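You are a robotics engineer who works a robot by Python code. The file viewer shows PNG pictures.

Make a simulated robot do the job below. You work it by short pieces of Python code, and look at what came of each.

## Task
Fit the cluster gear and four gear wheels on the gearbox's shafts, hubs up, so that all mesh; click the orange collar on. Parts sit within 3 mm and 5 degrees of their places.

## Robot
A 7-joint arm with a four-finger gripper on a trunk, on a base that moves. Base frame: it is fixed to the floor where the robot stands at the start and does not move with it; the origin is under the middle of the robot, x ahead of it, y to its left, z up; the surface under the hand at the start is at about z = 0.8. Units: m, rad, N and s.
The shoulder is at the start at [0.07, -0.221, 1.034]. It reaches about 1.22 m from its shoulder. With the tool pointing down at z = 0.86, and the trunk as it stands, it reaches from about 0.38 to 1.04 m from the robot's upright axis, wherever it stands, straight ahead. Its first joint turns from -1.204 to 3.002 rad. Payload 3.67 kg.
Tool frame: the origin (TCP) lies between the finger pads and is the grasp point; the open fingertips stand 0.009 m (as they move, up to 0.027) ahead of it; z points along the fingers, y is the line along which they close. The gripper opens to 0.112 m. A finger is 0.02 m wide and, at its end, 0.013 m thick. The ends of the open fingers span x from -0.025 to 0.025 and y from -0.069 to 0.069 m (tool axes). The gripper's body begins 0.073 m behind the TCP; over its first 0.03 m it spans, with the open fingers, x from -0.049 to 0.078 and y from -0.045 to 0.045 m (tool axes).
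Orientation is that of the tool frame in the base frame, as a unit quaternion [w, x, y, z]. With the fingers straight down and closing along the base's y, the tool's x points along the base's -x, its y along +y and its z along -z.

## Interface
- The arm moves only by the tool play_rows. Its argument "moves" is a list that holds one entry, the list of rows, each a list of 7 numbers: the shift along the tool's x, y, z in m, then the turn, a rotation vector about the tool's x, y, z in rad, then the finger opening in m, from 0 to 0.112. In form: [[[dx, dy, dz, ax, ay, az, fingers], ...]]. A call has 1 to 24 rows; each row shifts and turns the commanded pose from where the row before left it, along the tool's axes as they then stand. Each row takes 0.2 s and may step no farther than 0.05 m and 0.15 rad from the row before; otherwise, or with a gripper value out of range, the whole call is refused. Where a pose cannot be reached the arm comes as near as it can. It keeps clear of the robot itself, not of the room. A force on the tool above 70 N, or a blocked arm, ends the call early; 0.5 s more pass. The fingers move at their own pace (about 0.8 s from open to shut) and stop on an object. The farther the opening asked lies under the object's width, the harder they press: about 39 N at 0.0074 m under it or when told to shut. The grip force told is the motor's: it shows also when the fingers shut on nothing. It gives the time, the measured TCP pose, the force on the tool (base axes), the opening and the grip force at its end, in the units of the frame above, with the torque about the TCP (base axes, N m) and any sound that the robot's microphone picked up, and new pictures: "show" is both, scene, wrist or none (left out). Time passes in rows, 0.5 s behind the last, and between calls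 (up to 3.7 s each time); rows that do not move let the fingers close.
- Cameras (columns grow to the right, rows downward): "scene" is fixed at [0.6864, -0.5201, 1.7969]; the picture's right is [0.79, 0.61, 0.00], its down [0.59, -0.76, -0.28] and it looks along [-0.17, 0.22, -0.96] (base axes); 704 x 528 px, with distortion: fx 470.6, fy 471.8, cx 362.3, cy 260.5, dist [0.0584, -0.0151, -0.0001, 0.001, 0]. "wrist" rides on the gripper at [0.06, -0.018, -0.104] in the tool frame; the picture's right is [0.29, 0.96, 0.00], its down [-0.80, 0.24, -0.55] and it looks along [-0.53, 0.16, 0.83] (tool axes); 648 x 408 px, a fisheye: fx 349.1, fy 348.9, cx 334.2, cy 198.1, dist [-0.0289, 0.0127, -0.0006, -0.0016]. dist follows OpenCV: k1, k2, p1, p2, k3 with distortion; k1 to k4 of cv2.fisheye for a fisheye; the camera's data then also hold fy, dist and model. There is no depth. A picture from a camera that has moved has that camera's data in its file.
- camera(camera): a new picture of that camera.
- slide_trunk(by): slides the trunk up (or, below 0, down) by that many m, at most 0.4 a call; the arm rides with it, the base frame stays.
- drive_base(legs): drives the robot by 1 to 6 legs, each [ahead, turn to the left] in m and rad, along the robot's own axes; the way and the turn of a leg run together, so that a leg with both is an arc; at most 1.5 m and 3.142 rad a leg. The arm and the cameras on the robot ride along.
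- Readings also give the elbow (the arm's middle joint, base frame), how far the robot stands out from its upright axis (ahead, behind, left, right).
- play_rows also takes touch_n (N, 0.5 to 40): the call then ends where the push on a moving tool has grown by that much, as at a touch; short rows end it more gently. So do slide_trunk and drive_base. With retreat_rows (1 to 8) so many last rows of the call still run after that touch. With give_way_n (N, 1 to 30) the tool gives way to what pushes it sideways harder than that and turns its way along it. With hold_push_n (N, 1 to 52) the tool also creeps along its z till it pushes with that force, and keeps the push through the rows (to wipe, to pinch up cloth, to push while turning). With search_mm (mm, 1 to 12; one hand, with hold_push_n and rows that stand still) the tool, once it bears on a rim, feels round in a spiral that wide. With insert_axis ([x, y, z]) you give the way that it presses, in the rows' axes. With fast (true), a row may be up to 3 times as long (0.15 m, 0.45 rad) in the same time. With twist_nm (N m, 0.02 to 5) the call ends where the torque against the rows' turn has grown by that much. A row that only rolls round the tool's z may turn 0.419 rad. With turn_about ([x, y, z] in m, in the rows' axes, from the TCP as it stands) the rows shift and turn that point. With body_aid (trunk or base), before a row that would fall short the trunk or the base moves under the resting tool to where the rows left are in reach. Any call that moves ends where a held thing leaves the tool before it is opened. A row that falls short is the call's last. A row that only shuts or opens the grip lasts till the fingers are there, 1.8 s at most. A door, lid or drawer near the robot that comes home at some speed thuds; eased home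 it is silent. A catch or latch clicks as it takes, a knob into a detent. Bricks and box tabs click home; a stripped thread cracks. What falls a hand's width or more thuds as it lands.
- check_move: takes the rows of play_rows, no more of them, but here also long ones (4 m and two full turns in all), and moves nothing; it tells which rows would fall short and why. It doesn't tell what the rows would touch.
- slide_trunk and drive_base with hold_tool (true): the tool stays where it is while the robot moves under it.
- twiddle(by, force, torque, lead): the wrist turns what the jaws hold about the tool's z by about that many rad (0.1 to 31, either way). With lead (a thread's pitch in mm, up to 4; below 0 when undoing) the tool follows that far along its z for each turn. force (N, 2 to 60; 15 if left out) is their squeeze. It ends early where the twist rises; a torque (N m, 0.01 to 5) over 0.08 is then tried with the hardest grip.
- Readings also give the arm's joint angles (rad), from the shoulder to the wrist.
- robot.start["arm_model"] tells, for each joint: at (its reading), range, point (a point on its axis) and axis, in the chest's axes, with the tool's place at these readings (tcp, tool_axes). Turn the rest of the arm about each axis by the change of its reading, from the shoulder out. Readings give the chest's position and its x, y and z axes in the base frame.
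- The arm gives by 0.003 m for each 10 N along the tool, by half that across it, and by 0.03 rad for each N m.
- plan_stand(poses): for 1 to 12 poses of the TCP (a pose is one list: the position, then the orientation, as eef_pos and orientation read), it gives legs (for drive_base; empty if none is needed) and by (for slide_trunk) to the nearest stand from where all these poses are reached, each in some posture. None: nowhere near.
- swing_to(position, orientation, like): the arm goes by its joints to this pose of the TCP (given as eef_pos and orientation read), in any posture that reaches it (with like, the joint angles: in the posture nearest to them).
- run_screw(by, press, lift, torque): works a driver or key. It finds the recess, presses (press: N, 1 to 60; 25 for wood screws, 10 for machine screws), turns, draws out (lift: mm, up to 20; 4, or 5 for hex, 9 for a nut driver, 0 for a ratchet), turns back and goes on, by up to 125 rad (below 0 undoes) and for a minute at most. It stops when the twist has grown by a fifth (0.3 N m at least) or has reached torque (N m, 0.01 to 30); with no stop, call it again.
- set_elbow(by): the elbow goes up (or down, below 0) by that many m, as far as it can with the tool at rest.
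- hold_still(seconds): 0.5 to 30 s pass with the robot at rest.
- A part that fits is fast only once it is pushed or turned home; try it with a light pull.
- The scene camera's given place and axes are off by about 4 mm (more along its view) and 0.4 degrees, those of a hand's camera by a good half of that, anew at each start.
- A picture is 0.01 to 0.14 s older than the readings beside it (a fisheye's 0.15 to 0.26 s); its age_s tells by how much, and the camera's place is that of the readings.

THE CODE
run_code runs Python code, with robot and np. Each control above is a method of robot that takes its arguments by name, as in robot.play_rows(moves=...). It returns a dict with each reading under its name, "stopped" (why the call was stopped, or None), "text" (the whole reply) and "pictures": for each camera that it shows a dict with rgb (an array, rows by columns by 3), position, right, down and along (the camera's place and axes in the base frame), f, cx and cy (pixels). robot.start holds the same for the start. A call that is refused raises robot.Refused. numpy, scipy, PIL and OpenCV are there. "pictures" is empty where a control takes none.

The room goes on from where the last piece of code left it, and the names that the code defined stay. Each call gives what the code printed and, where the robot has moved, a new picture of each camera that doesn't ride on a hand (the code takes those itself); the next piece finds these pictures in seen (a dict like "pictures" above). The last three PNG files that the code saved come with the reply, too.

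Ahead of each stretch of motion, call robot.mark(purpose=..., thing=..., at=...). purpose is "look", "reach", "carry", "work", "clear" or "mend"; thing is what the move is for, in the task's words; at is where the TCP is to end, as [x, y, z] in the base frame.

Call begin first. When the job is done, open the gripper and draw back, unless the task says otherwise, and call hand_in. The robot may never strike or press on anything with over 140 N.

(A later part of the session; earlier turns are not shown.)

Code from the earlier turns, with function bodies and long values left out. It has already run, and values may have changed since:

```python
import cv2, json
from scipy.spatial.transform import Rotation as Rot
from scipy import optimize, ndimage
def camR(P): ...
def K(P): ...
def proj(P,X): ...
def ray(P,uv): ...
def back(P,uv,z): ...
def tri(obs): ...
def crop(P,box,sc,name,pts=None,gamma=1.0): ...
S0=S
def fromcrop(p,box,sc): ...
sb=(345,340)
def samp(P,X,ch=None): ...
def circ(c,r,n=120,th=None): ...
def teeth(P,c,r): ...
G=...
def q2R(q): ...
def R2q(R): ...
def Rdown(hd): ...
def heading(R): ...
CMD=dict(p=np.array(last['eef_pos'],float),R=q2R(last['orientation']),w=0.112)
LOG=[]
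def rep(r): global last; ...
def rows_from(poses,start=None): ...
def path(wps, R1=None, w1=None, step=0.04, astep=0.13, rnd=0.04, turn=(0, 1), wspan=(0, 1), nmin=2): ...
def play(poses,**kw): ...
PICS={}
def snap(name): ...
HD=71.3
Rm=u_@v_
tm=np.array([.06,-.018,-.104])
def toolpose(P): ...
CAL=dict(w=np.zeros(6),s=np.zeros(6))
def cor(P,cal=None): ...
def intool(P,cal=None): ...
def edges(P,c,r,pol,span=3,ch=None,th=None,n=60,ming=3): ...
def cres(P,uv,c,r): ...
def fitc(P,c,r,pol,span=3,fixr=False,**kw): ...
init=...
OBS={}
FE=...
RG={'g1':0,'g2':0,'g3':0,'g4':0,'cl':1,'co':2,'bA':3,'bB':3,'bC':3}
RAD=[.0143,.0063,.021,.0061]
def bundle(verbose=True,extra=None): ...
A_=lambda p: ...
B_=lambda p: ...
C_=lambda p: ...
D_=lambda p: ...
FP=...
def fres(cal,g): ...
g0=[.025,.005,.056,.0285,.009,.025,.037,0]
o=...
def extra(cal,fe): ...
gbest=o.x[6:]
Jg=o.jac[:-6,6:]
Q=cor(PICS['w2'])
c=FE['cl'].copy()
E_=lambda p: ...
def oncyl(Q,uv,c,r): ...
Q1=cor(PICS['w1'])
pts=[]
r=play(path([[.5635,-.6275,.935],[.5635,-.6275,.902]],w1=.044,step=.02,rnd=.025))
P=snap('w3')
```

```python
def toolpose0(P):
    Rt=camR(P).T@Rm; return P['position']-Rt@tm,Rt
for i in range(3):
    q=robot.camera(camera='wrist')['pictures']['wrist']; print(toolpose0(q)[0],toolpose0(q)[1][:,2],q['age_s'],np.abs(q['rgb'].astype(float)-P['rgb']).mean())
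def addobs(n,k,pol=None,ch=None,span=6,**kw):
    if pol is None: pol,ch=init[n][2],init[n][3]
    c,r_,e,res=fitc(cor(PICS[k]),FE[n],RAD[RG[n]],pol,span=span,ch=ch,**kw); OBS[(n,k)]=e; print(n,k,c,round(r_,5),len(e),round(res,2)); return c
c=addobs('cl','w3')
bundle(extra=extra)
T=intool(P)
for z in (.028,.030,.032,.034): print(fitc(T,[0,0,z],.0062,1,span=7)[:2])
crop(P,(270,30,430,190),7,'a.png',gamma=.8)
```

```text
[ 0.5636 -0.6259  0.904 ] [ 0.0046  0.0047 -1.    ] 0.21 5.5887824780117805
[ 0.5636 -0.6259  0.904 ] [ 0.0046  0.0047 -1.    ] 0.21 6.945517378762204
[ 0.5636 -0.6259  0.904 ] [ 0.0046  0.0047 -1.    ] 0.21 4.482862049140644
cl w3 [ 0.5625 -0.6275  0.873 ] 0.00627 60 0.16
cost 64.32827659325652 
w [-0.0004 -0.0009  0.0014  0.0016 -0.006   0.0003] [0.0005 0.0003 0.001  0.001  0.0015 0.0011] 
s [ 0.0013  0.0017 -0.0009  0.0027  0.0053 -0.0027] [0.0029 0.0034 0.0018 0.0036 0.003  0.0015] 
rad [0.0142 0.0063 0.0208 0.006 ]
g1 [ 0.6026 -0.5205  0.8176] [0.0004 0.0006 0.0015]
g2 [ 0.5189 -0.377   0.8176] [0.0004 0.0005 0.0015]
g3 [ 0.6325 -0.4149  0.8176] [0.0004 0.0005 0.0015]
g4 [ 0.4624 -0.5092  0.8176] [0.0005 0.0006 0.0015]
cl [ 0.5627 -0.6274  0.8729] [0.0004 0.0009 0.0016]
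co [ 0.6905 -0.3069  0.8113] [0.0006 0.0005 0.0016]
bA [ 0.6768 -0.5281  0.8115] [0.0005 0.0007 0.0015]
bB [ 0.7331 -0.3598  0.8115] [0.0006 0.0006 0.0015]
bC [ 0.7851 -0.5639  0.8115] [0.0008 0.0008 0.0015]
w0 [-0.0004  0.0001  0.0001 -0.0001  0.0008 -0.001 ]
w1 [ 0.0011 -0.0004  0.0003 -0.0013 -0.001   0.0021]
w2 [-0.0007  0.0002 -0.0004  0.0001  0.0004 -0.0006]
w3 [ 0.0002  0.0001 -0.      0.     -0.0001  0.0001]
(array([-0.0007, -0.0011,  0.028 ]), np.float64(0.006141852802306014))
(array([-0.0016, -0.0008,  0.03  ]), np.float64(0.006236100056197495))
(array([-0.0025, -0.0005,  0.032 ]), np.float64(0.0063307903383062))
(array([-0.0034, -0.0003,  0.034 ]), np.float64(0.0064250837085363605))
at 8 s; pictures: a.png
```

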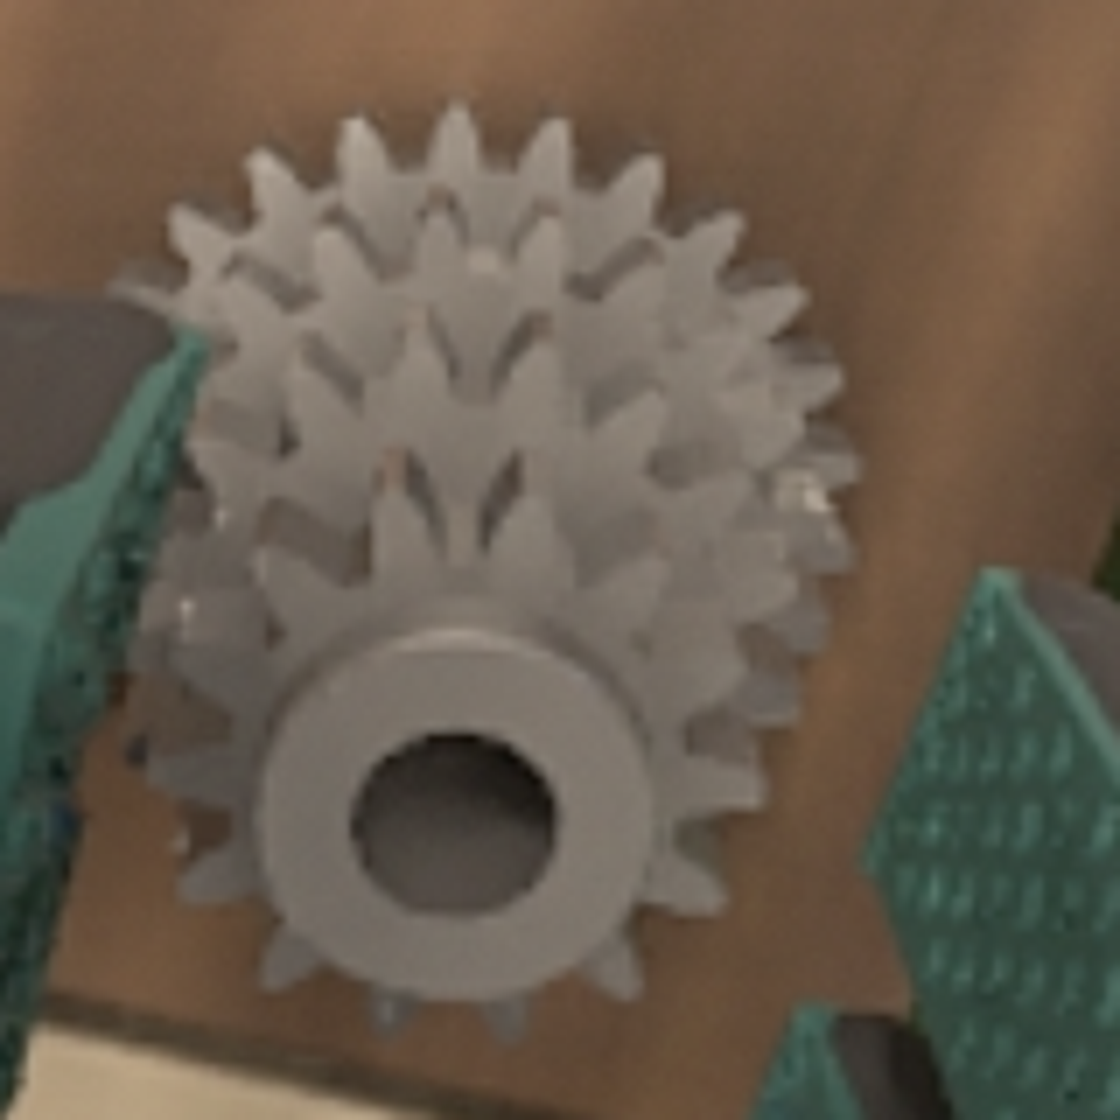

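```python
def best(P):
    p,R=toolpose0(P); return (p+P['tp'])/2,Rot.from_matrix([R,P['tR']]).mean().as_matrix()
toolpose=best
p,R=best(P); CMD.update(p=p,R=R)
tgt=p+R@np.array([-.002,-.0007,.031])+[0,0,.0202]
ps=path([tgt],R1=Rdown(HD),w1=.034,step=.006)
r=play(ps+[(tgt,Rdown(HD),.034),(tgt,Rdown(HD),.013),(tgt,Rdown(HD),.013),(tgt,Rdown(HD),.013)])
P=snap('w4'); T=intool(P)
for z in (.018,.020,.022): print(fitc(T,[0,0,z],.0062,1,span=7)[:2])
```

```text
t 9.4 pos [ 0.5624 -0.6273  0.8943] hd 71.77 zax [-0.0041 -0.0079 -1.    ] F [-3.0, 1.2, 5.9] T [0.04, 0.0, -0.02] w 0.0209 gf 38.2 stop None
  > mean force: [-1.09, 0.61, 6.35]
  > joints allow a turn about the tool's z of: [0.698, -5.236]
   meas-cmd [-0.0003  0.0002  0.0009]
(array([ 0.0012, -0.0006,  0.018 ]), np.float64(0.006155960037185731))
(array([ 0.0003, -0.0003,  0.02  ]), np.float64(0.006258639912834907))
(array([-0.0007, -0.    ,  0.022 ]), np.float64(0.006363705115457675))
at 9 s; pictures: scene, w.png
```

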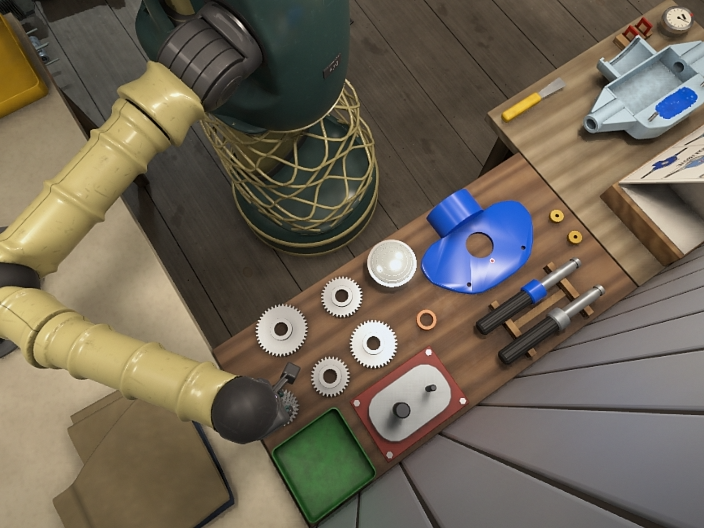

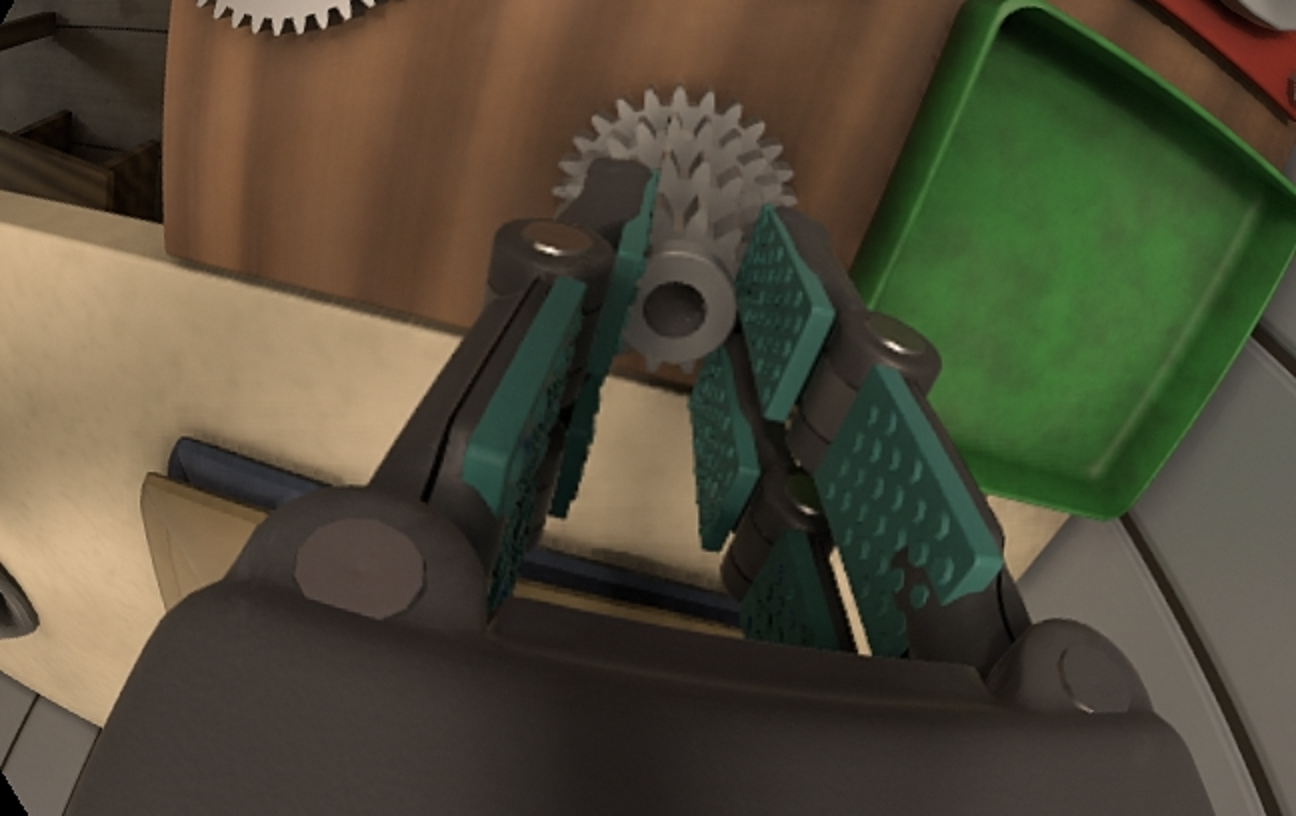

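```python
print(toolpose0(P),P['tp'])
bundle(extra=extra)
def sres(Q,uv,c,r,z0,z1,chf=.002):
    d=ray(Q,uv); zs=np.r_[np.linspace(z0,z1-chf,80),z1]; rr=np.r_[np.full(80,r),r-chf]
    t=(zs[None]-Q['position'][2])/d[:,2:3]; X=Q['position'][None,None,:2]+t[:,:,None]*d[:,None,:2]
    return ((np.linalg.norm(X-np.array(c[:2]),axis=2)-rr)/t*Q['f']).min(1)
def hullpts(Q,c,r,z0,z1,chf=.002,ds=1.5):
    X=np.vstack([circ([c[0],c[1],z0],r,90),circ([c[0],c[1],z1-chf],r,90),circ([c[0],c[1],z1],r-chf,90)])
    uv=proj(Q,X); h=cv2.convexHull(uv.astype(np.float32))[:,0].astype(float); h=np.vstack([h,h[:1]])
    s=np.r_[0,np.cumsum(np.linalg.norm(np.diff(h,axis=0),axis=1))]; ss=np.arange(0,s[-1],ds)
    f=lambda s_:np.c_[np.interp(s_%s[-1],s,h[:,0]),np.interp(s_%s[-1],s,h[:,1])]
    a=f(ss); t=f(ss+.5)-f(ss-.5); n=np.c_[t[:,1],-t[:,0]]; n/=np.linalg.norm(n,axis=1)[:,None]; n*=np.sign((n*(a-a.mean(0))).sum(1))[:,None]
    return a,n
def edgeN(Q,a,nn,pol,span,ming=5,ch=None):
    A=Q['rgb'].astype(float); g=A.mean(2) if ch is None else A@np.array(ch,float); s=np.arange(-span-1,span+1.01,.1); out=[]
    for p,d in zip(a,nn):
        q=p+s[:,None]*d
        if q.min()<0 or q[:,0].max()>g.shape[1]-1 or q[:,1].max()>g.shape[0]-1: continue
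        v=ndimage.map_coordinates(g,[q[:,1],q[:,0]],order=1); dv=ndimage.gaussian_filter1d(v,6,order=1,mode='nearest')*10*pol
        i=np.argmax(dv[10:-10])+10
        if dv[i]>ming and 10<i<len(s)-11: out.append(q[i])
    return np.array(out).reshape(-1,2)
def fitshaft(Qs,x0,spans=(4,2,1.5),free=(0,1,2,3,4),ming=5):
    x=np.array(x0,float); free=list(free)
    for sp in spans:
        E=[edgeN(Q,*hullpts(Q,x[:2],*x[2:]),1,sp,ming) for Q in Qs]
        def f(p):
            y=x.copy(); y[free]=p; return np.concatenate([sres(Q,e,y[:2],*y[2:]) for Q,e in zip(Qs,E) if len(e)])
        o=optimize.least_squares(f,x[free],x_scale=.001,loss='cauchy',f_scale=.4); x[free]=o.x
    return x,E,np.median(np.abs(o.fun))
Qs=[cor(PICS[k]) for k in ('s0','w0','w1')]
a=back(Qs[0],fromcrop((520,632),sb,9),.907)[0]; b=back(Qs[0],fromcrop((793,431),sb,9),.896)[0]; print(a,b)
THK,E1,m=fitshaft(Qs,[*a[:2],.014,.821,.907]); print(THK,m)
THN,E2,m=fitshaft(Qs,[*b[:2],.006,.821,.896]); print(THN,m,np.linalg.norm(THN[:2]-THK[:2]),np.degrees(np.arctan2(*(THN-THK)[1::-1])))
```

```text
(array([ 0.564 , -0.6262,  0.8945]), array([[ 0.3135,  0.9496, -0.0052],
       [ 0.9495, -0.3136, -0.0084],
       [-0.0096, -0.0023, -1.    ]])) [ 0.5624 -0.6273  0.8943]
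cost 58.070827793813706 
w [-0.0004 -0.0009  0.0012  0.0019 -0.0055 -0.0001] [0.0005 0.0003 0.001  0.001  0.0014 0.0011] 
s [ 0.0008  0.0016 -0.002   0.0031  0.0053 -0.0024] [0.0029 0.0034 0.0017 0.0036 0.003  0.0015] 
rad [0.0141 0.0062 0.0207 0.006 ]
g1 [ 0.6025 -0.5201  0.8191] [0.0003 0.0006 0.0015]
g2 [ 0.5188 -0.3771  0.8191] [0.0004 0.0005 0.0015]
g3 [ 0.6322 -0.4148  0.8191] [0.0004 0.0005 0.0015]
g4 [ 0.4626 -0.5088  0.8191] [0.0005 0.0006 0.0015]
cl [ 0.5626 -0.6269  0.874 ] [0.0003 0.0009 0.0015]
co [ 0.69   -0.307   0.8126] [0.0005 0.0005 0.0015]
bA [ 0.6764 -0.5278  0.8129] [0.0004 0.0007 0.0015]
bB [ 0.7325 -0.3598  0.813 ] [0.0006 0.0005 0.0015]
bC [ 0.7844 -0.5634  0.8129] [0.0007 0.0008 0.0015]
w0 [-0.0003  0.      0.0001 -0.0004  0.0005 -0.0009]
w1 [ 0.001  -0.0002  0.0002 -0.0007 -0.0008  0.0019]
w2 [-0.0003 -0.0001 -0.0002 -0.0001  0.0002 -0.0003]
w3 [-0.0001  0.0002 -0.0001  0.0001  0.0001 -0.    ]
[ 0.7501 -0.4861  0.907 ] [ 0.7719 -0.4204  0.896 ]
[ 0.7494 -0.4875  0.0138  0.8205  0.9071] 0.4362353819948377
[ 0.7747 -0.4237  0.0058  0.8151  0.9062] 0.14713256059740093 0.0686438426008165 68.4004607282531
at 9 s; pictures: none, as the robot has not moved
```

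```python
THN=np.array([.7716,-.4208,.006,.821,.896]); THK=np.array([.7496,-.4868,.014,.821,.907])
def preview(P,poses):
    T=intool(P); pts=[]
    for p,hd in poses:
        R=Rdown(hd); X=np.vstack([circ([s[0],s[1],z],s[2],30) for s in (THN,THK) for z in np.linspace(s[3],s[4],8)])
        pts.append(proj(T,(X-p)@R))
    crop(P,(0,0,648,408),2,'a.png',pts)
ex,ey=Rdown(HD)[:,0],Rdown(HD)[:,1]; top=np.array([*THN[:2],1.012])
preview(P,[(top-.07*ey-.03*ex,HD),(top-.11*ey-.05*ex,HD),(top,HD)])
```

```text
at 9 s; pictures: a.png
```

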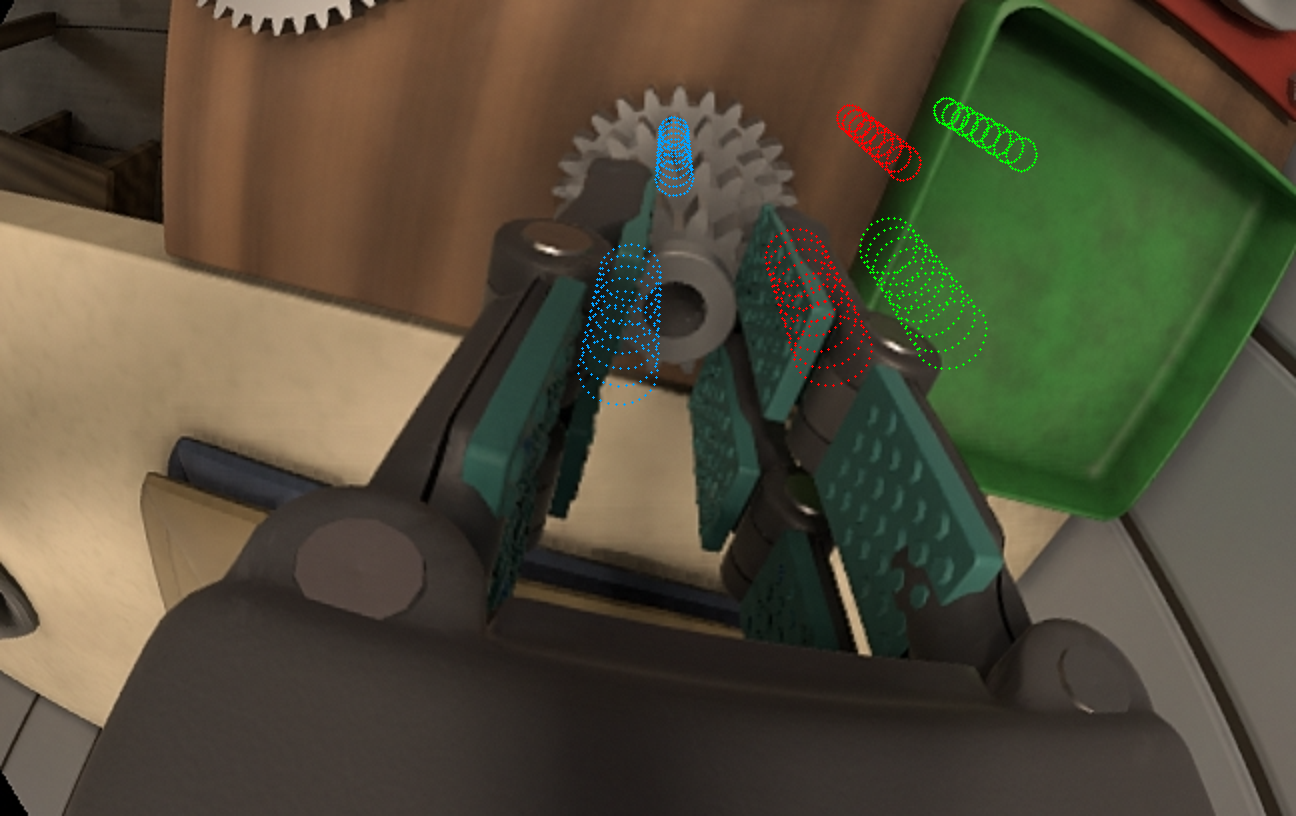

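```python
robot.mark(purpose='carry',thing='cluster gear',at=[0.7716,-0.4208,0.914])
r=play(path([CMD['p']+[0,0,.085],top-.066*ey-.035*ex],step=.03,rnd=.06))
P=snap('w5'); print(r['joint angles'],r['elbow'],toolpose0(P)); T=intool(P)
print(fitc(T,[0,0,.0205],.0062,1,span=7)[:2])
```

```text
t 12.5 pos [ 0.7006 -0.4303  1.0093] hd 71.29 zax [-0.0025 -0.0067 -1.    ] F [0.3, 0.4, -6.5] T [0.0, -0.03, 0.05] w 0.0209 gf 38.3 stop None
  > joints allow a turn about the tool's z of: [0.524, -5.411]
   meas-cmd [ 0.0027  0.0025 -0.0027]
[2.473, 1.019, 0.761, 1.765, -1.154, -1.508, 2.445] [0.2732, -0.6519, 1.2536] (array([ 0.6997, -0.4306,  1.009 ]), array([[ 0.3209,  0.9471, -0.0025],
       [ 0.9471, -0.3209, -0.0032],
       [-0.0038, -0.0013, -1.    ]]))
(array([ 0.0001, -0.0003,  0.0205]), np.float64(0.006271965175063825))
at 12 s; pictures: scene, w.png
```

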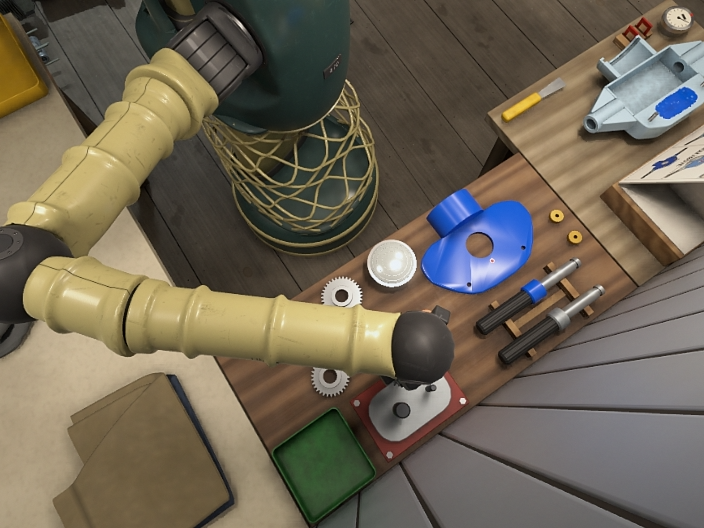

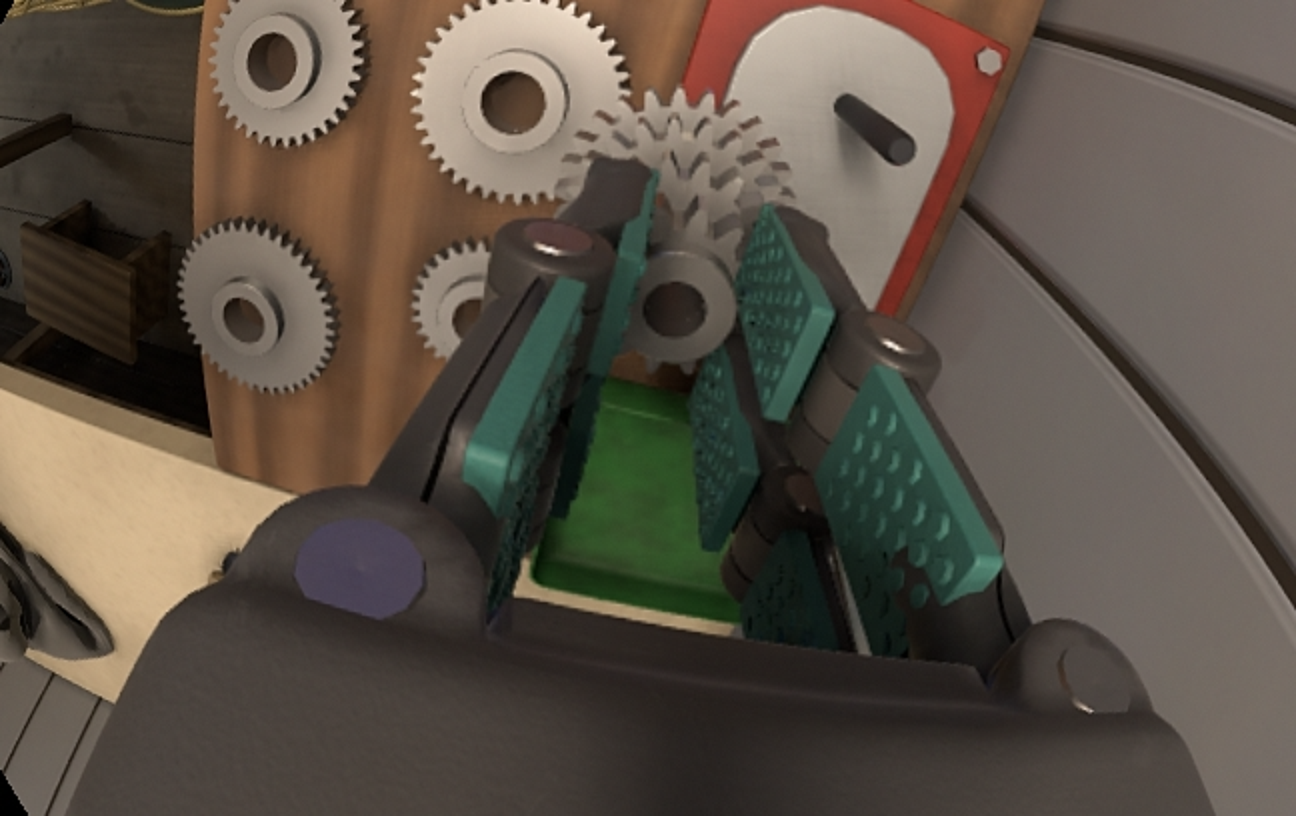

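```python
for n in ('g2','g3','g4'): addobs(n,'w5')
FE['bD']=back(cor(S0),fromcrop((1060,548),sb,9),.813)[0]; RG['bD']=3; init['bD']=init['bA']
addobs('bD','s0',span=3); addobs('bD','w5',span=4)
bundle(extra=extra)
def refpose(k):
    # this picture's pose, tied to the fitted landmarks
    Q=cor(PICS[k]); ob=[(n,e) for (n,kk),e in OBS.items() if kk==k]
    def mk(d):
        q=dict(Q); q['position']=Q['position']+d[:3]; q['right'],q['down'],q['along']=camR(Q)@Rot.from_rotvec(d[3:]).as_matrix().T; return q
    def f(d):
        q=mk(d); res=[d[:3]/.0004,d[3:]/.0008]
        for n,e in ob: v=cres(q,e,FE[n],RAD[RG[n]]); res.append((v-.7*v.mean())/.15/np.sqrt(30))
        return np.concatenate(res)
    return mk(optimize.least_squares(f,np.zeros(6),x_scale=.001).x)
Q5=refpose('w5')
x,E,m=fitshaft([Q5],THN,spans=(5,3,1.5),free=(0,1,2,4)); print('w5 only',x,m)
x,E,m=fitshaft([Q5,refpose('w1'),refpose('w0'),cor(S0)],x,spans=(2,1.5,1.5)); print('all',x,m); THN=x
crop(P,(400,30,480,100),12,'a.png',[hullpts(Q5,x[:2],*x[2:])[0],E[0]])
y,E,m=fitshaft([refpose('w1'),refpose('w0'),cor(S0)],THK,spans=(2,1.5,1.5)); print('thick',y,m,np.linalg.norm((x-y)[:2])); THK=y
print('in tool',toolpose(P)[1].T@(np.array([*x[:2],x[4]])-toolpose(P)[0]),toolpose(P))
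def fitteeth(Q,c,N,r,th0,th1,fitc_=True,ch=None,dr=(-.0008,0,.0008)):
    th=np.radians(np.linspace(th0,th1,int((th1-th0)*4))); win=np.ones(len(th)) if th1-th0>=359 else np.minimum(1,np.minimum(th-th[0],th[-1]-th)/(2*np.pi/N))
    def amp(p):
        v=np.mean([samp(Q,circ([p[0],p[1],c[2]],r+d,th=th),ch) for d in dr],0); v=v-ndimage.uniform_filter1d(v,int(4*360/N),mode='nearest')
        return 2*(v*win*np.exp(1j*N*th)).sum()/win.sum()
    p=np.array(c[:2],float)
    if fitc_: p=optimize.minimize(lambda p:-abs(amp(p)),p,method='Nelder-Mead',options=dict(initial_simplex=p+np.array([[0,0],[.0005,0],[0,.0005]]),xatol=1e-5)).x
    a=amp(p); return p,np.degrees(np.angle(a))/N,abs(a)
T4=intool(PICS['w4']); print(fitteeth(T4,[.0007,0,.0825],26,.0325,-80,80,ch=[0,0,1]))
crop(T4,(270,30,410,190),7,'b.png',[proj(T4,circ([.0007,-.0002,.0825],.035,200))])
```

```text
g2 w5 [ 0.5187 -0.3768  0.8191] 0.01418 60 0.1
g3 w5 [ 0.6323 -0.4144  0.8191] 0.01417 60 0.1
g4 w5 [ 0.4624 -0.509   0.8191] 0.0142 60 0.12
bD s0 [ 0.8402 -0.3954  0.813 ] 0.00601 60 0.09
bD w5 [ 0.8412 -0.3947  0.813 ] 0.00599 60 0.19
cost 65.5378617378167 
w [-0.0005 -0.0009  0.0014  0.0016 -0.0052 -0.0002] [0.0005 0.0002 0.0009 0.001  0.0013 0.001 ] 
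s [-0.0001  0.0021 -0.001   0.0027  0.0041 -0.0017] [0.0028 0.0034 0.0016 0.0035 0.0029 0.0014] 
rad [0.0141 0.0062 0.0207 0.006 ]
g1 [ 0.6026 -0.5201  0.8189] [0.0003 0.0006 0.0013]
g2 [ 0.5189 -0.3771  0.8189] [0.0003 0.0004 0.0013]
g3 [ 0.6323 -0.4147  0.8189] [0.0003 0.0005 0.0013]
g4 [ 0.4627 -0.509   0.8189] [0.0004 0.0005 0.0013]
cl [ 0.5627 -0.627   0.8737] [0.0003 0.0008 0.0014]
co [ 0.6901 -0.3068  0.8125] [0.0004 0.0005 0.0014]
bA [ 0.6767 -0.5278  0.8126] [0.0004 0.0006 0.0013]
bB [ 0.7327 -0.3597  0.8126] [0.0004 0.0005 0.0013]
bC [ 0.7848 -0.5634  0.8126] [0.0006 0.0007 0.0013]
bD [ 0.8406 -0.395   0.8137] [0.0008 0.0006 0.0019]
w0 [-0.0003  0.      0.0002 -0.0004  0.0005 -0.0008]
w1 [ 0.0009 -0.      0.0003 -0.0007 -0.0008  0.0024]
w2 [-0.0002 -0.     -0.0001 -0.      0.0002 -0.0001]
w3 [-0.      0.0002 -0.0001  0.0001  0.     -0.    ]
w5 [-0.0001 -0.0002 -0.0003 -0.0001 -0.0001 -0.0004]
w5 only [ 0.7731 -0.42    0.0059  0.821   0.8967] 0.09605933496394126
all [ 0.7721 -0.4195  0.0058  0.8231  0.8995] 0.20386729268566492
thick [ 0.7504 -0.4864  0.0137  0.822   0.9084] 0.18064194341567277 0.07038558165094484
in tool [0.0341 0.0647 0.1094] (array([ 0.7002, -0.4305,  1.0092]), array([[ 0.3209,  0.9471, -0.0025],
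       [ 0.9471, -0.3209, -0.005 ],
       [-0.0055, -0.0008, -1.    ]]))
(array([ 0.0008, -0.    ]), np.float64(-1.0995517590644939), np.float64(32.830515802033155))
at 12 s; pictures: a.png, b.png
```

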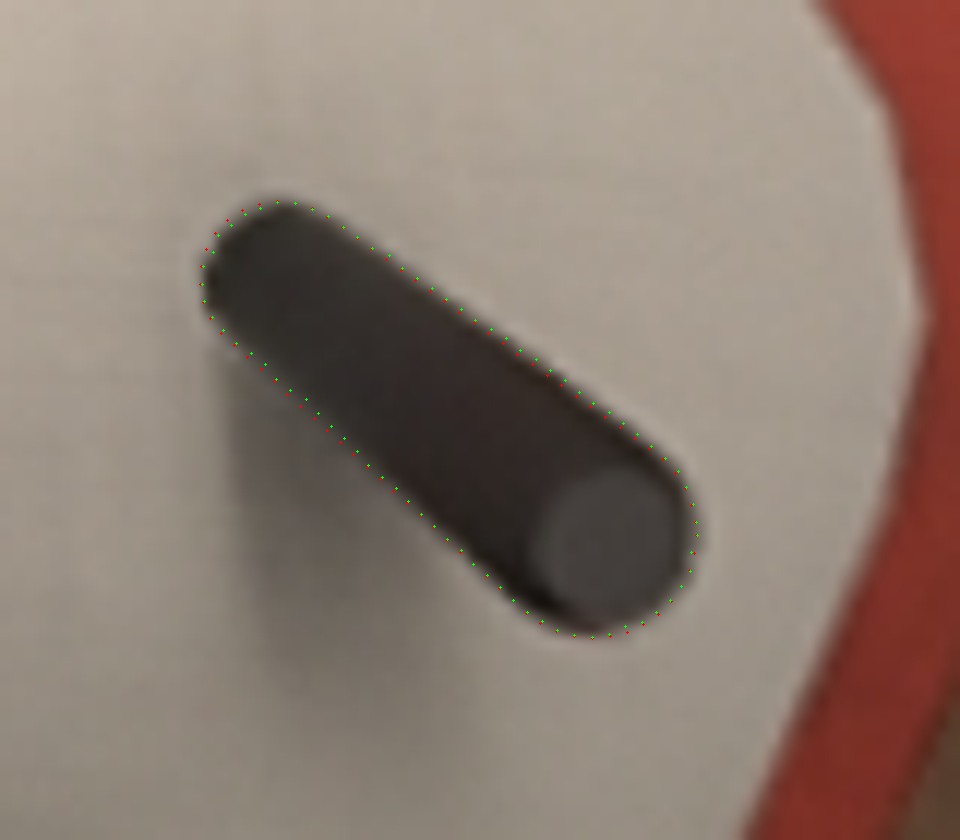

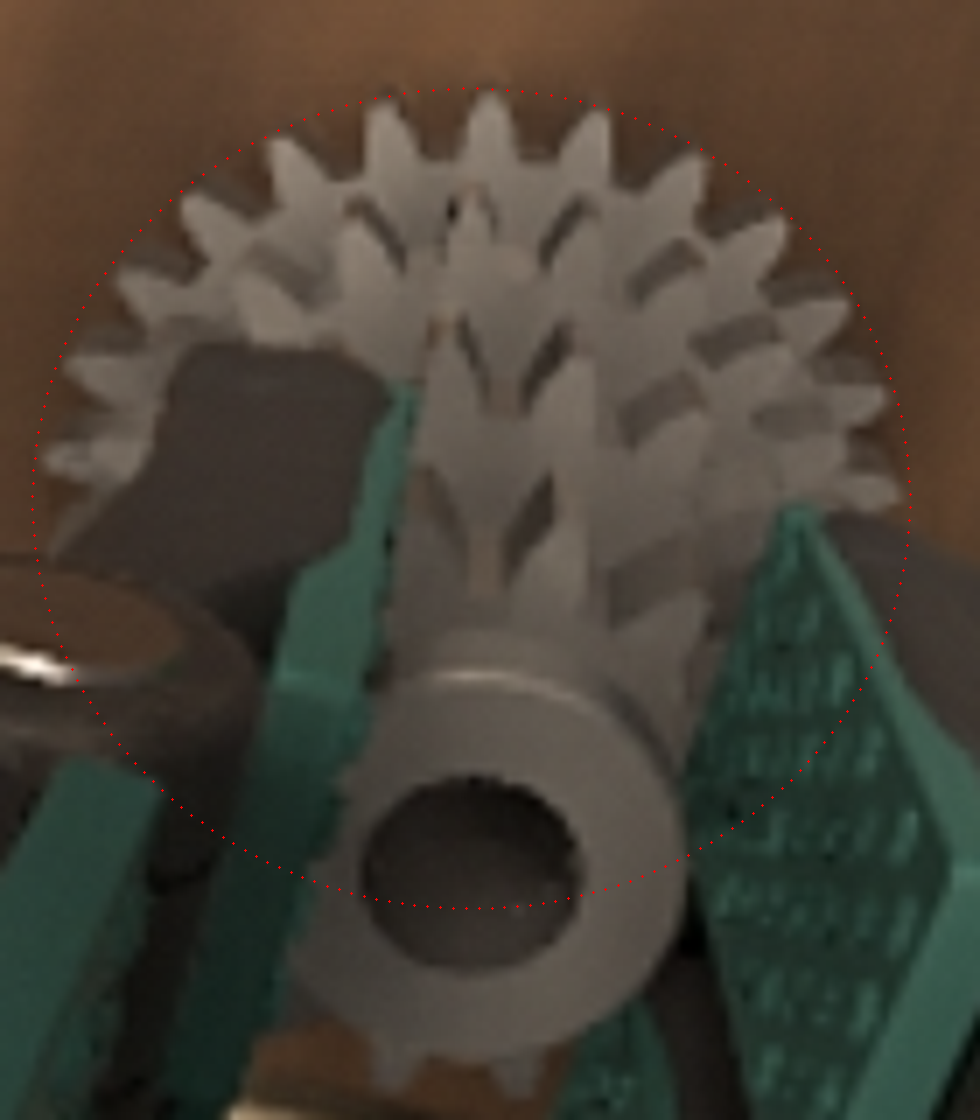

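```python
def sync(P):
    p,R=toolpose(P); CMD.update(p=p,R=R); return p,R
def upright(axis_tool,hd):
    a=np.array(axis_tool,float); a/=np.linalg.norm(a); return Rdown(hd)@Rot.from_rotvec(np.cross(a,[0,0,1.])).as_matrix()
sync(P)
THN=np.array([.7725,-.4197,.0059,.822,.898]); cb_=np.array([.0008,-.0001,.0925])
Rc=upright([.0096,.0025,1],HD); tgt=np.array([*THN[:2],THN[4]+.004])-Rc@cb_
r=play(path([tgt+[0,0,.01],tgt],R1=Rc,step=.018,rnd=.012))
P=snap('w6'); p,R=toolpose(P); print(p+R@cb_,R@np.array([.0096,.0025,1]))
p0,R0=toolpose0(P); print(p0+R0@cb_,P['tp']+P['tR']@cb_)
```

```text
t 14.9 pos [ 0.7695 -0.4203  0.9924] hd 71.20 zax [-0.0098 -0.007  -0.9999] F [-0.1, -0.4, -5.8] T [0.01, -0.02, -0.01] w 0.0209 gf 38.5 stop None
  > joints allow a turn about the tool's z of: [1.92, -5.411]
   meas-cmd [-0.0033 -0.0006 -0.0021]
[ 0.7692 -0.4199  0.9005] [-0.0046  0.0012 -1.    ]
[ 0.7697 -0.4196  0.9012] [ 0.7688 -0.4202  0.8999]
at 15 s; pictures: scene, w.png
```

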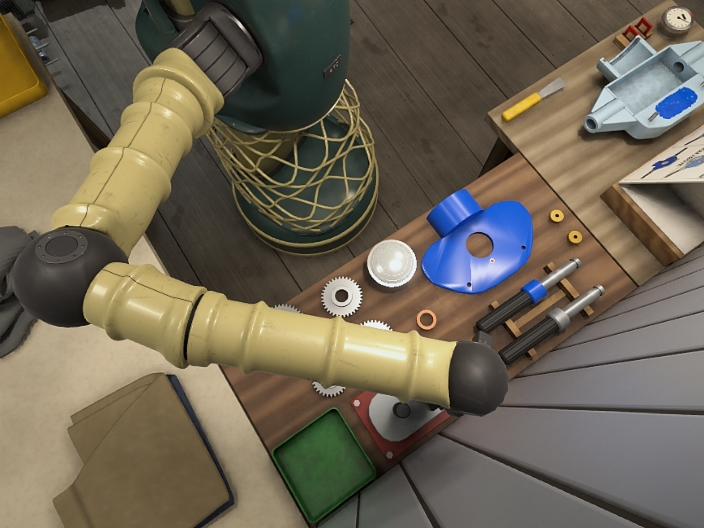

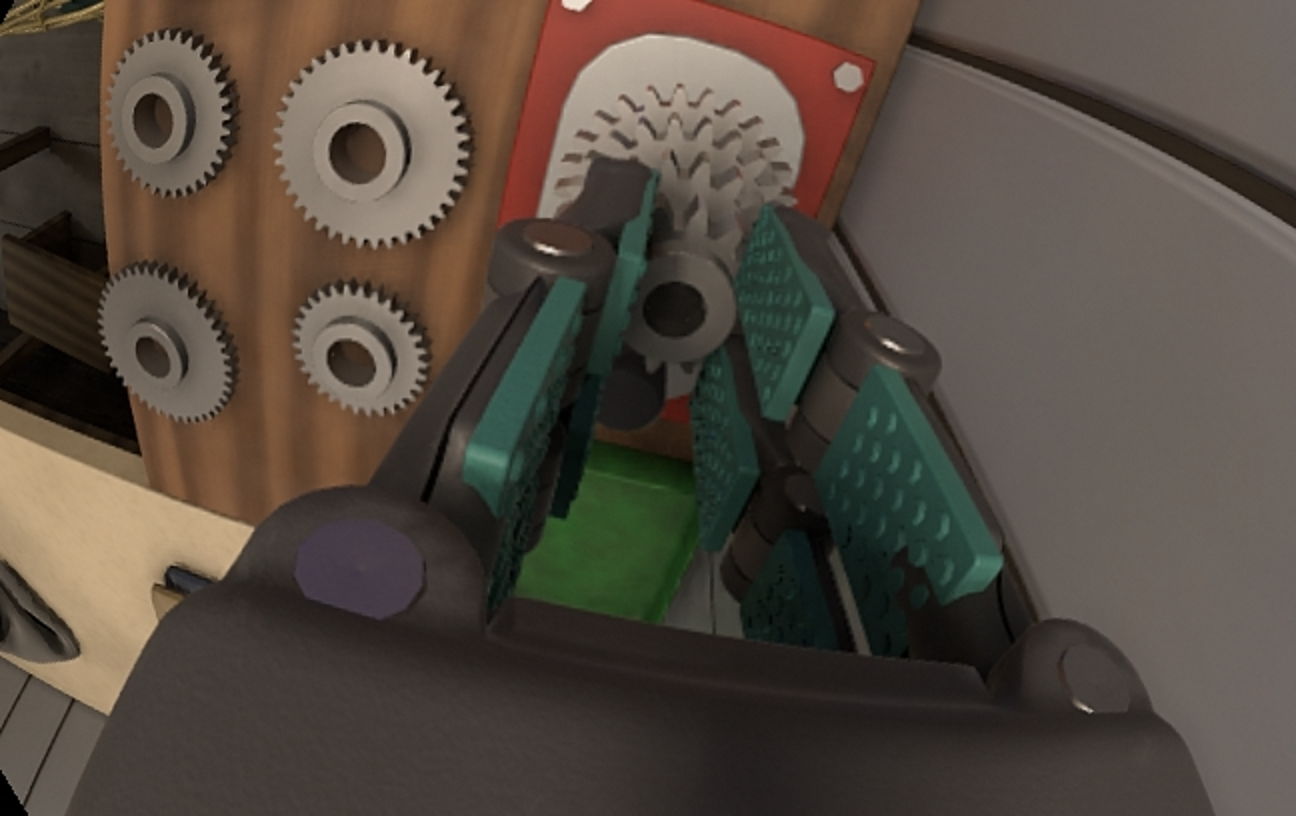

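```python
for n in ('g1','g2','g3','g4','bD'): addobs(n,'w6')
bundle(extra=extra)
def toolfrom(Q):
    Rt=camR(Q).T@Rm@Rot.from_rotvec(CAL['w'][3:]).as_matrix().T; return Q['position']-Rt@(tm+CAL['w'][:3]),Rt
p,R=toolfrom(refpose('w6')); print(p,p+R@cb_,R@np.array([.0096,.0025,1]))
x,E,m=fitshaft([refpose('w5'),refpose('w1'),refpose('w0'),cor(S0)],THN,spans=(2,1.5,1.5)); print('all',x,m)
for r_ in LOG: print(r_['joint angles'],r_['chest position'],r_['robot x, y, heading'],r_['trunk travel left (down, up)'])
```

```text
g1 w6 [ 0.6021 -0.521   0.8189] 0.01419 60 0.12
g2 w6 [ 0.5183 -0.3778  0.8189] 0.01418 60 0.11
g3 w6 [ 0.632  -0.4152  0.8189] 0.01415 60 0.09
g4 w6 [ 0.4616 -0.51    0.8189] 0.0142 60 0.11
bD w6 [ 0.8394 -0.3955  0.8137] 0.00594 60 0.2
cost 78.76772822556026 
w [-0.0006 -0.0009  0.0013  0.0018 -0.0042 -0.0003] [0.0005 0.0002 0.0009 0.0009 0.0012 0.001 ] 
s [ 0.0003  0.0024 -0.0017  0.0025  0.0046 -0.0008] [0.0028 0.0035 0.0015 0.0035 0.0029 0.0013] 
rad [0.0141 0.0062 0.0207 0.006 ]
g1 [ 0.6025 -0.5201  0.8189] [0.0003 0.0005 0.0012]
g2 [ 0.5187 -0.3771  0.8189] [0.0003 0.0004 0.0012]
g3 [ 0.6322 -0.4146  0.8189] [0.0003 0.0004 0.0012]
g4 [ 0.4626 -0.509   0.819 ] [0.0004 0.0005 0.0012]
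cl [ 0.5627 -0.6269  0.8739] [0.0003 0.0007 0.0014]
co [ 0.6899 -0.3068  0.8127] [0.0004 0.0005 0.0013]
bA [ 0.6765 -0.5276  0.8128] [0.0003 0.0005 0.0012]
bB [ 0.7324 -0.3596  0.8128] [0.0004 0.0005 0.0012]
bC [ 0.7846 -0.5632  0.8128] [0.0005 0.0006 0.0012]
bD [ 0.8396 -0.3948  0.8152] [0.0006 0.0006 0.0016]
w0 [-0.0002  0.      0.0001 -0.0004  0.0004 -0.0006]
w1 [ 0.0009 -0.0001  0.0004 -0.0011 -0.0007  0.0026]
w2 [-0.0003 -0.0001 -0.0001 -0.0001  0.0003  0.0002]
w3 [-0.0001  0.0003 -0.0001  0.0002  0.     -0.    ]
w5 [-0.0002 -0.0003 -0.0005 -0.0004  0.0005 -0.0003]
w6 [ 0.0001  0.0002  0.0002  0.0008 -0.001  -0.0006]
[ 0.7702 -0.4198  0.9932] [ 0.7695 -0.4196  0.9007] [-0.0036  0.0019 -1.    ]
all [ 0.7719 -0.4194  0.0058  0.8231  0.8996] 0.18663426282400095
[2.96, 0.367, 0.072, 2.032, -0.449, -0.991, 1.578] [-0.0004, -0.0003, 1.0351] [0.0004, -0.0011, -0.005] [-0.482, 0.358]
[2.902, 1.421, 0.426, 1.93, -1.367, -1.689, 2.321] [0.0003, -0.0042, 1.0335] [0.0004, -0.0011, -0.005] [-0.482, 0.358]
[2.773, 1.574, 0.56, 1.901, -1.513, -1.749, 2.234] [0.0007, -0.0061, 1.0352] [0.0004, -0.0011, -0.005] [-0.482, 0.358]
[2.761, 1.58, 0.55, 1.895, -1.531, -1.742, 2.213] [-0.0012, -0.0006, 1.0335] [0.0004, -0.0011, -0.005] [-0.482, 0.358]
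[2.473, 1.019, 0.761, 1.765, -1.154, -1.508, 2.445] [0.0001, 0.0, 1.0344] [0.0004, -0.0011, -0.005] [-0.482, 0.358]
[2.349, 0.899, 0.792, 1.595, -1.122, -1.464, 2.382] [0.0006, -0.0003, 1.0342] [0.0004, -0.0011, -0.005] [-0.482, 0.358]
at 15 s; pictures: none, as the robot has not moved
```

```python
THN=np.array([.7721,-.4195,.0059,.8225,.899])
def locate(k,names):
    for n in names:
        try:
            uv=proj(cor(PICS[k]),FE[n])[0]
            if 5<uv[0]<643 and 3<uv[1]<400:
                c,r_,e,res=fitc(cor(PICS[k]),FE[n],RAD[RG[n]],init[n][2],span=4,ch=init[n][3])
                if res<.3 and len(e)>35 and np.linalg.norm(c-FE[n])<.004 and abs(r_-RAD[RG[n]])<.0005: OBS[(n,k)]=e
        except Exception as ex_: pass
    Q=refpose(k); p,R=toolfrom(Q); print(k,'used',[n for (n,kk) in OBS if kk==k],p,'hd %.2f'%heading(R),R[:,2]); return Q,p,R
CMD.update(p=p,R=R)
tgt=np.array([*THN[:2],.9008])-Rc@cb_
r=play(path([tgt],R1=Rc))
P=snap('w7'); Q,p,R=locate('w7',('g1','g2','g3','g4','bD')); print(p+R@cb_,R@np.array([.0096,.0025,1]))
```

```text
t 15.5 pos [ 0.7716 -0.4203  0.9928] hd 71.19 zax [-0.0039 -0.0151 -0.9999] F [0.5, 1.0, -5.7] T [0.01, -0.01, -0.01] w 0.0209 gf 38.3 stop None
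  > joints allow a turn about the tool's z of: [1.92, -5.411]
   meas-cmd [-0.0008 -0.0008 -0.0005]
w7 used ['g1', 'g3', 'bD'] [ 0.7706 -0.4186  0.9948] hd 71.24 [-0.0067 -0.013  -0.9999]
[ 0.7702 -0.419   0.9023] [-0.0012 -0.0047 -1.    ]
at 16 s; pictures: scene, w.png
```

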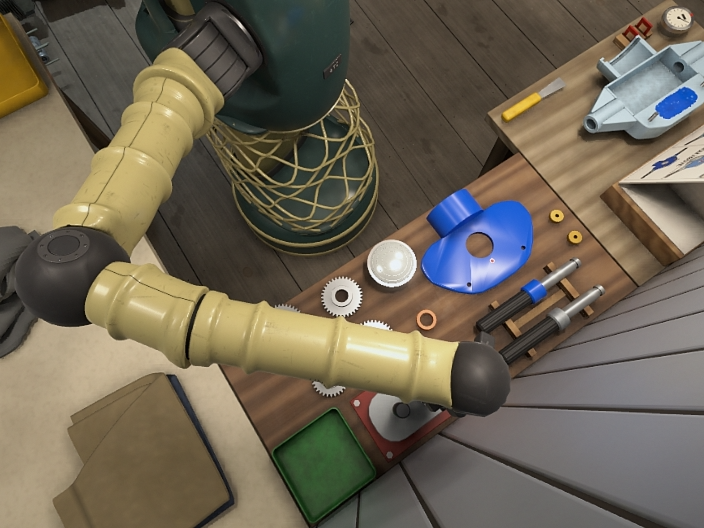

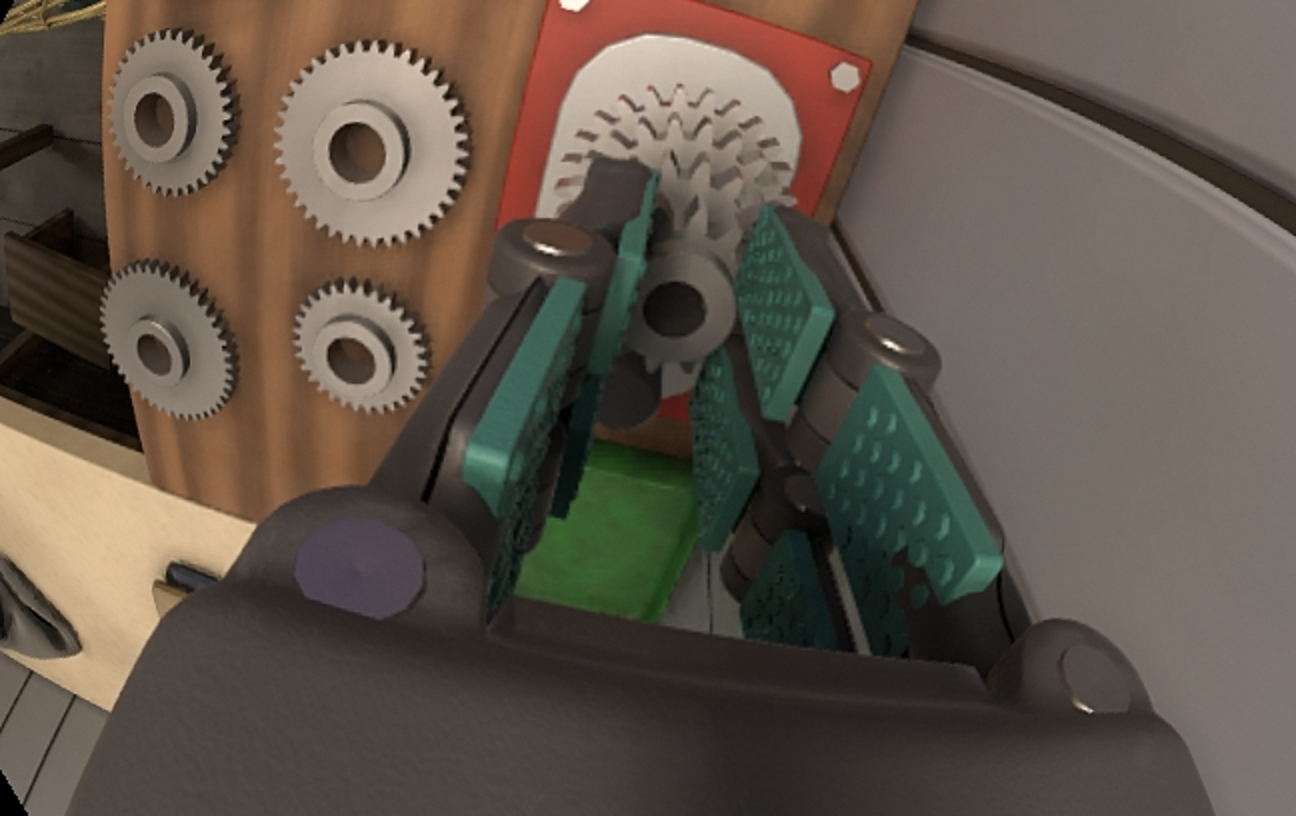

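```python
SP,SR=.0008,.0025
def bundle(verbose=True,extra=None):
    names=list(FE); pk=sorted({k for (_,k) in OBS if k[0]!='s'}); nr=len(RAD)
    def unpack(x):
        cal=dict(w=x[:6],s=x[6:12]); rad=x[12:12+nr]; o=12+nr; fe={n:x[o+3*i:o+3*i+3] for i,n in enumerate(names)}; o+=3*len(names)
        return cal,rad,fe,{k:x[o+6*i:o+6*i+6] for i,k in enumerate(pk)}
    DC={(n,k):ray(PICS[k],e)@camR(PICS[k]).T for (n,k),e in OBS.items()}
    def f(x):
        cal,rad,fe,dp=unpack(x); Q={}
        for k in {k for (_,k) in OBS}:
            q=cor(PICS[k],cal); pos=q['position']; R=camR(q)
            if k in dp: pos=pos+dp[k][:3]; R=R@Rot.from_rotvec(dp[k][3:]).as_matrix().T
            Q[k]=(pos,R,q['f'])
        res=[]
        for (n,k),dc in DC.items():
            pos,R,ff=Q[k]; d=dc@R; c=fe[n]; X=pos+d*((c[2]-pos[2])/d[:,2])[:,None]
            v=(np.linalg.norm(X[:,:2]-c[:2],axis=1)-rad[RG[n]])*ff/np.linalg.norm(c-pos); res.append((v-.7*v.mean())/.12/np.sqrt(30))
        res+=[cal['w'][:3]/.0025,cal['w'][3:]/.004,cal['s'][:3]/np.array([.004,.004,.007]),cal['s'][3:]/.007]
        res+=[np.r_[d[:3]/SP,d[3:]/SR] for d in dp.values()]
        res.append(np.array([fe[a][2]-fe['g1'][2] for a in ('g2','g3','g4')]+[fe[a][2]-fe['bA'][2] for a in ('bB','bC','bD')])/.0001)
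        if extra: res.append(extra(cal,fe))
        return np.concatenate(res)
    x0=np.r_[CAL['w'],CAL['s'],RAD,np.ravel([FE[n] for n in names]),np.zeros(6*len(pk))]
    o=optimize.least_squares(f,x0,x_scale=.001,loss='soft_l1',f_scale=2); cal,rad,fe,dp=unpack(o.x)
    sd=np.sqrt(np.diag(np.linalg.inv(o.jac.T@o.jac))); cs,_,fs,_=unpack(sd)
    CAL.update(cal); RAD[:]=list(rad); FE.update(fe)
    if verbose:
        print('cost',o.cost,'\nw',cal['w'],cs['w'],'\ns',cal['s'],cs['s'],'\nrad',rad)
        for n in names: print(n,fe[n],fs[n])
        for k in dp: print(k,dp[k])
def refpose(k):
    Q=cor(PICS[k]); ob=[(n,e) for (n,kk),e in OBS.items() if kk==k]
    def mk(d):
        q=dict(Q); q['position']=Q['position']+d[:3]; q['right'],q['down'],q['along']=camR(Q)@Rot.from_rotvec(d[3:]).as_matrix().T; return q
    def f(d):
        q=mk(d); res=[d[:3]/SP,d[3:]/SR]
        for n,e in ob: v=cres(q,e,FE[n],RAD[RG[n]]); res.append((v-.7*v.mean())/.12/np.sqrt(30))
        return np.concatenate(res)
    return mk(optimize.least_squares(f,np.zeros(6),x_scale=.001).x)
for n in ('g2','g4'): addobs(n,'w7')
bundle(extra=extra)
x,E,m=fitshaft([refpose('w5'),refpose('w1'),refpose('w0'),cor(S0)],THN,spans=(2,1.5,1.5)); print('thin',x,m)
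y,E,m=fitshaft([refpose('w1'),refpose('w0'),cor(S0)],THK,spans=(2,1.5,1.5)); print('thick',y,m,np.linalg.norm((x-y)[:2])); THK=y
print(fitshaft([refpose('w5')],x,spans=(2,1.5),free=(0,1,2,4))[0])
print(fitteeth(intool(PICS['w4']),[.0007,0,.0825],26,.0325,-80,80,ch=[0,0,1]),fitc(intool(PICS['w7']),[0,0,.0205],.0062,1,span=7)[:2])
for k in ('w6','w7'):
    p,R=toolfrom(refpose(k)); print(k,p,p+R@cb_,R@np.array([.0096,.0025,1]))
```

```text
g2 w7 [ 0.5242 -0.3787  0.8189] 0.01395 60 0.11
g4 w7 [ 0.4685 -0.5089  0.819 ] 0.01394 60 0.13
cost 110.01890708512026 
w [-0.0009 -0.0007  0.0015  0.0029 -0.003   0.0001] [0.0005 0.0003 0.001  0.0013 0.0016 0.0012] 
s [ 0.0008  0.0019 -0.0032  0.0026  0.0052 -0.0019] [0.0027 0.0034 0.0018 0.0035 0.0028 0.0015] 
rad [0.0141 0.0062 0.0207 0.006 ]
g1 [ 0.6027 -0.5204  0.8189] [0.0005 0.0008 0.0014]
g2 [ 0.519  -0.3776  0.8189] [0.0006 0.0006 0.0014]
g3 [ 0.6323 -0.415   0.8189] [0.0004 0.0006 0.0014]
g4 [ 0.463  -0.5091  0.8189] [0.0007 0.0008 0.0015]
cl [ 0.5628 -0.627   0.8736] [0.0005 0.001  0.0015]
co [ 0.69   -0.3074  0.8119] [0.0005 0.0006 0.0015]
bA [ 0.6766 -0.528   0.8126] [0.0005 0.0008 0.0015]
bB [ 0.7324 -0.36    0.8126] [0.0005 0.0006 0.0015]
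bC [ 0.7844 -0.5637  0.8126] [0.0006 0.0009 0.0015]
bD [ 0.84   -0.3956  0.8126] [0.0007 0.0007 0.0015]
w0 [ 0.      0.0004  0.0003 -0.0003 -0.0001 -0.0013]
w1 [ 0.0009  0.0002 -0.0002 -0.004  -0.0015  0.0038]
w2 [-0.0002 -0.0003 -0.0005 -0.0007 -0.0003 -0.0003]
w3 [ 0.0001  0.0003 -0.0001  0.0004 -0.0001  0.    ]
w5 [ 0.0002 -0.0007 -0.0014 -0.0012  0.0018 -0.0004]
w6 [-0.0005 -0.0003  0.0004  0.0005 -0.0032 -0.0002]
w7 [-0.0004  0.0003  0.0021  0.0041  0.0057  0.0008]
thin [ 0.7719 -0.42    0.0058  0.8224  0.8986] 0.11110018272021
thick [ 0.7502 -0.4864  0.0136  0.8221  0.9082] 0.13966251527480836 0.0698529669018013
[ 0.7721 -0.4201  0.0058  0.8224  0.8978]
(array([ 0.0009, -0.0001]), np.float64(-1.023419989270103), np.float64(32.670763554174336)) (array([ 0.0001, -0.0003,  0.0205]), np.float64(0.0062315999188152765))
w6 [ 0.7698 -0.4203  0.9934] [ 0.7693 -0.4201  0.9009] [-0.0014  0.0017 -1.    ]
w7 [ 0.7714 -0.4194  0.9949] [ 0.7706 -0.4196  0.9024] [-0.0044 -0.0021 -1.    ]
at 16 s; pictures: none, as the robot has not moved
```

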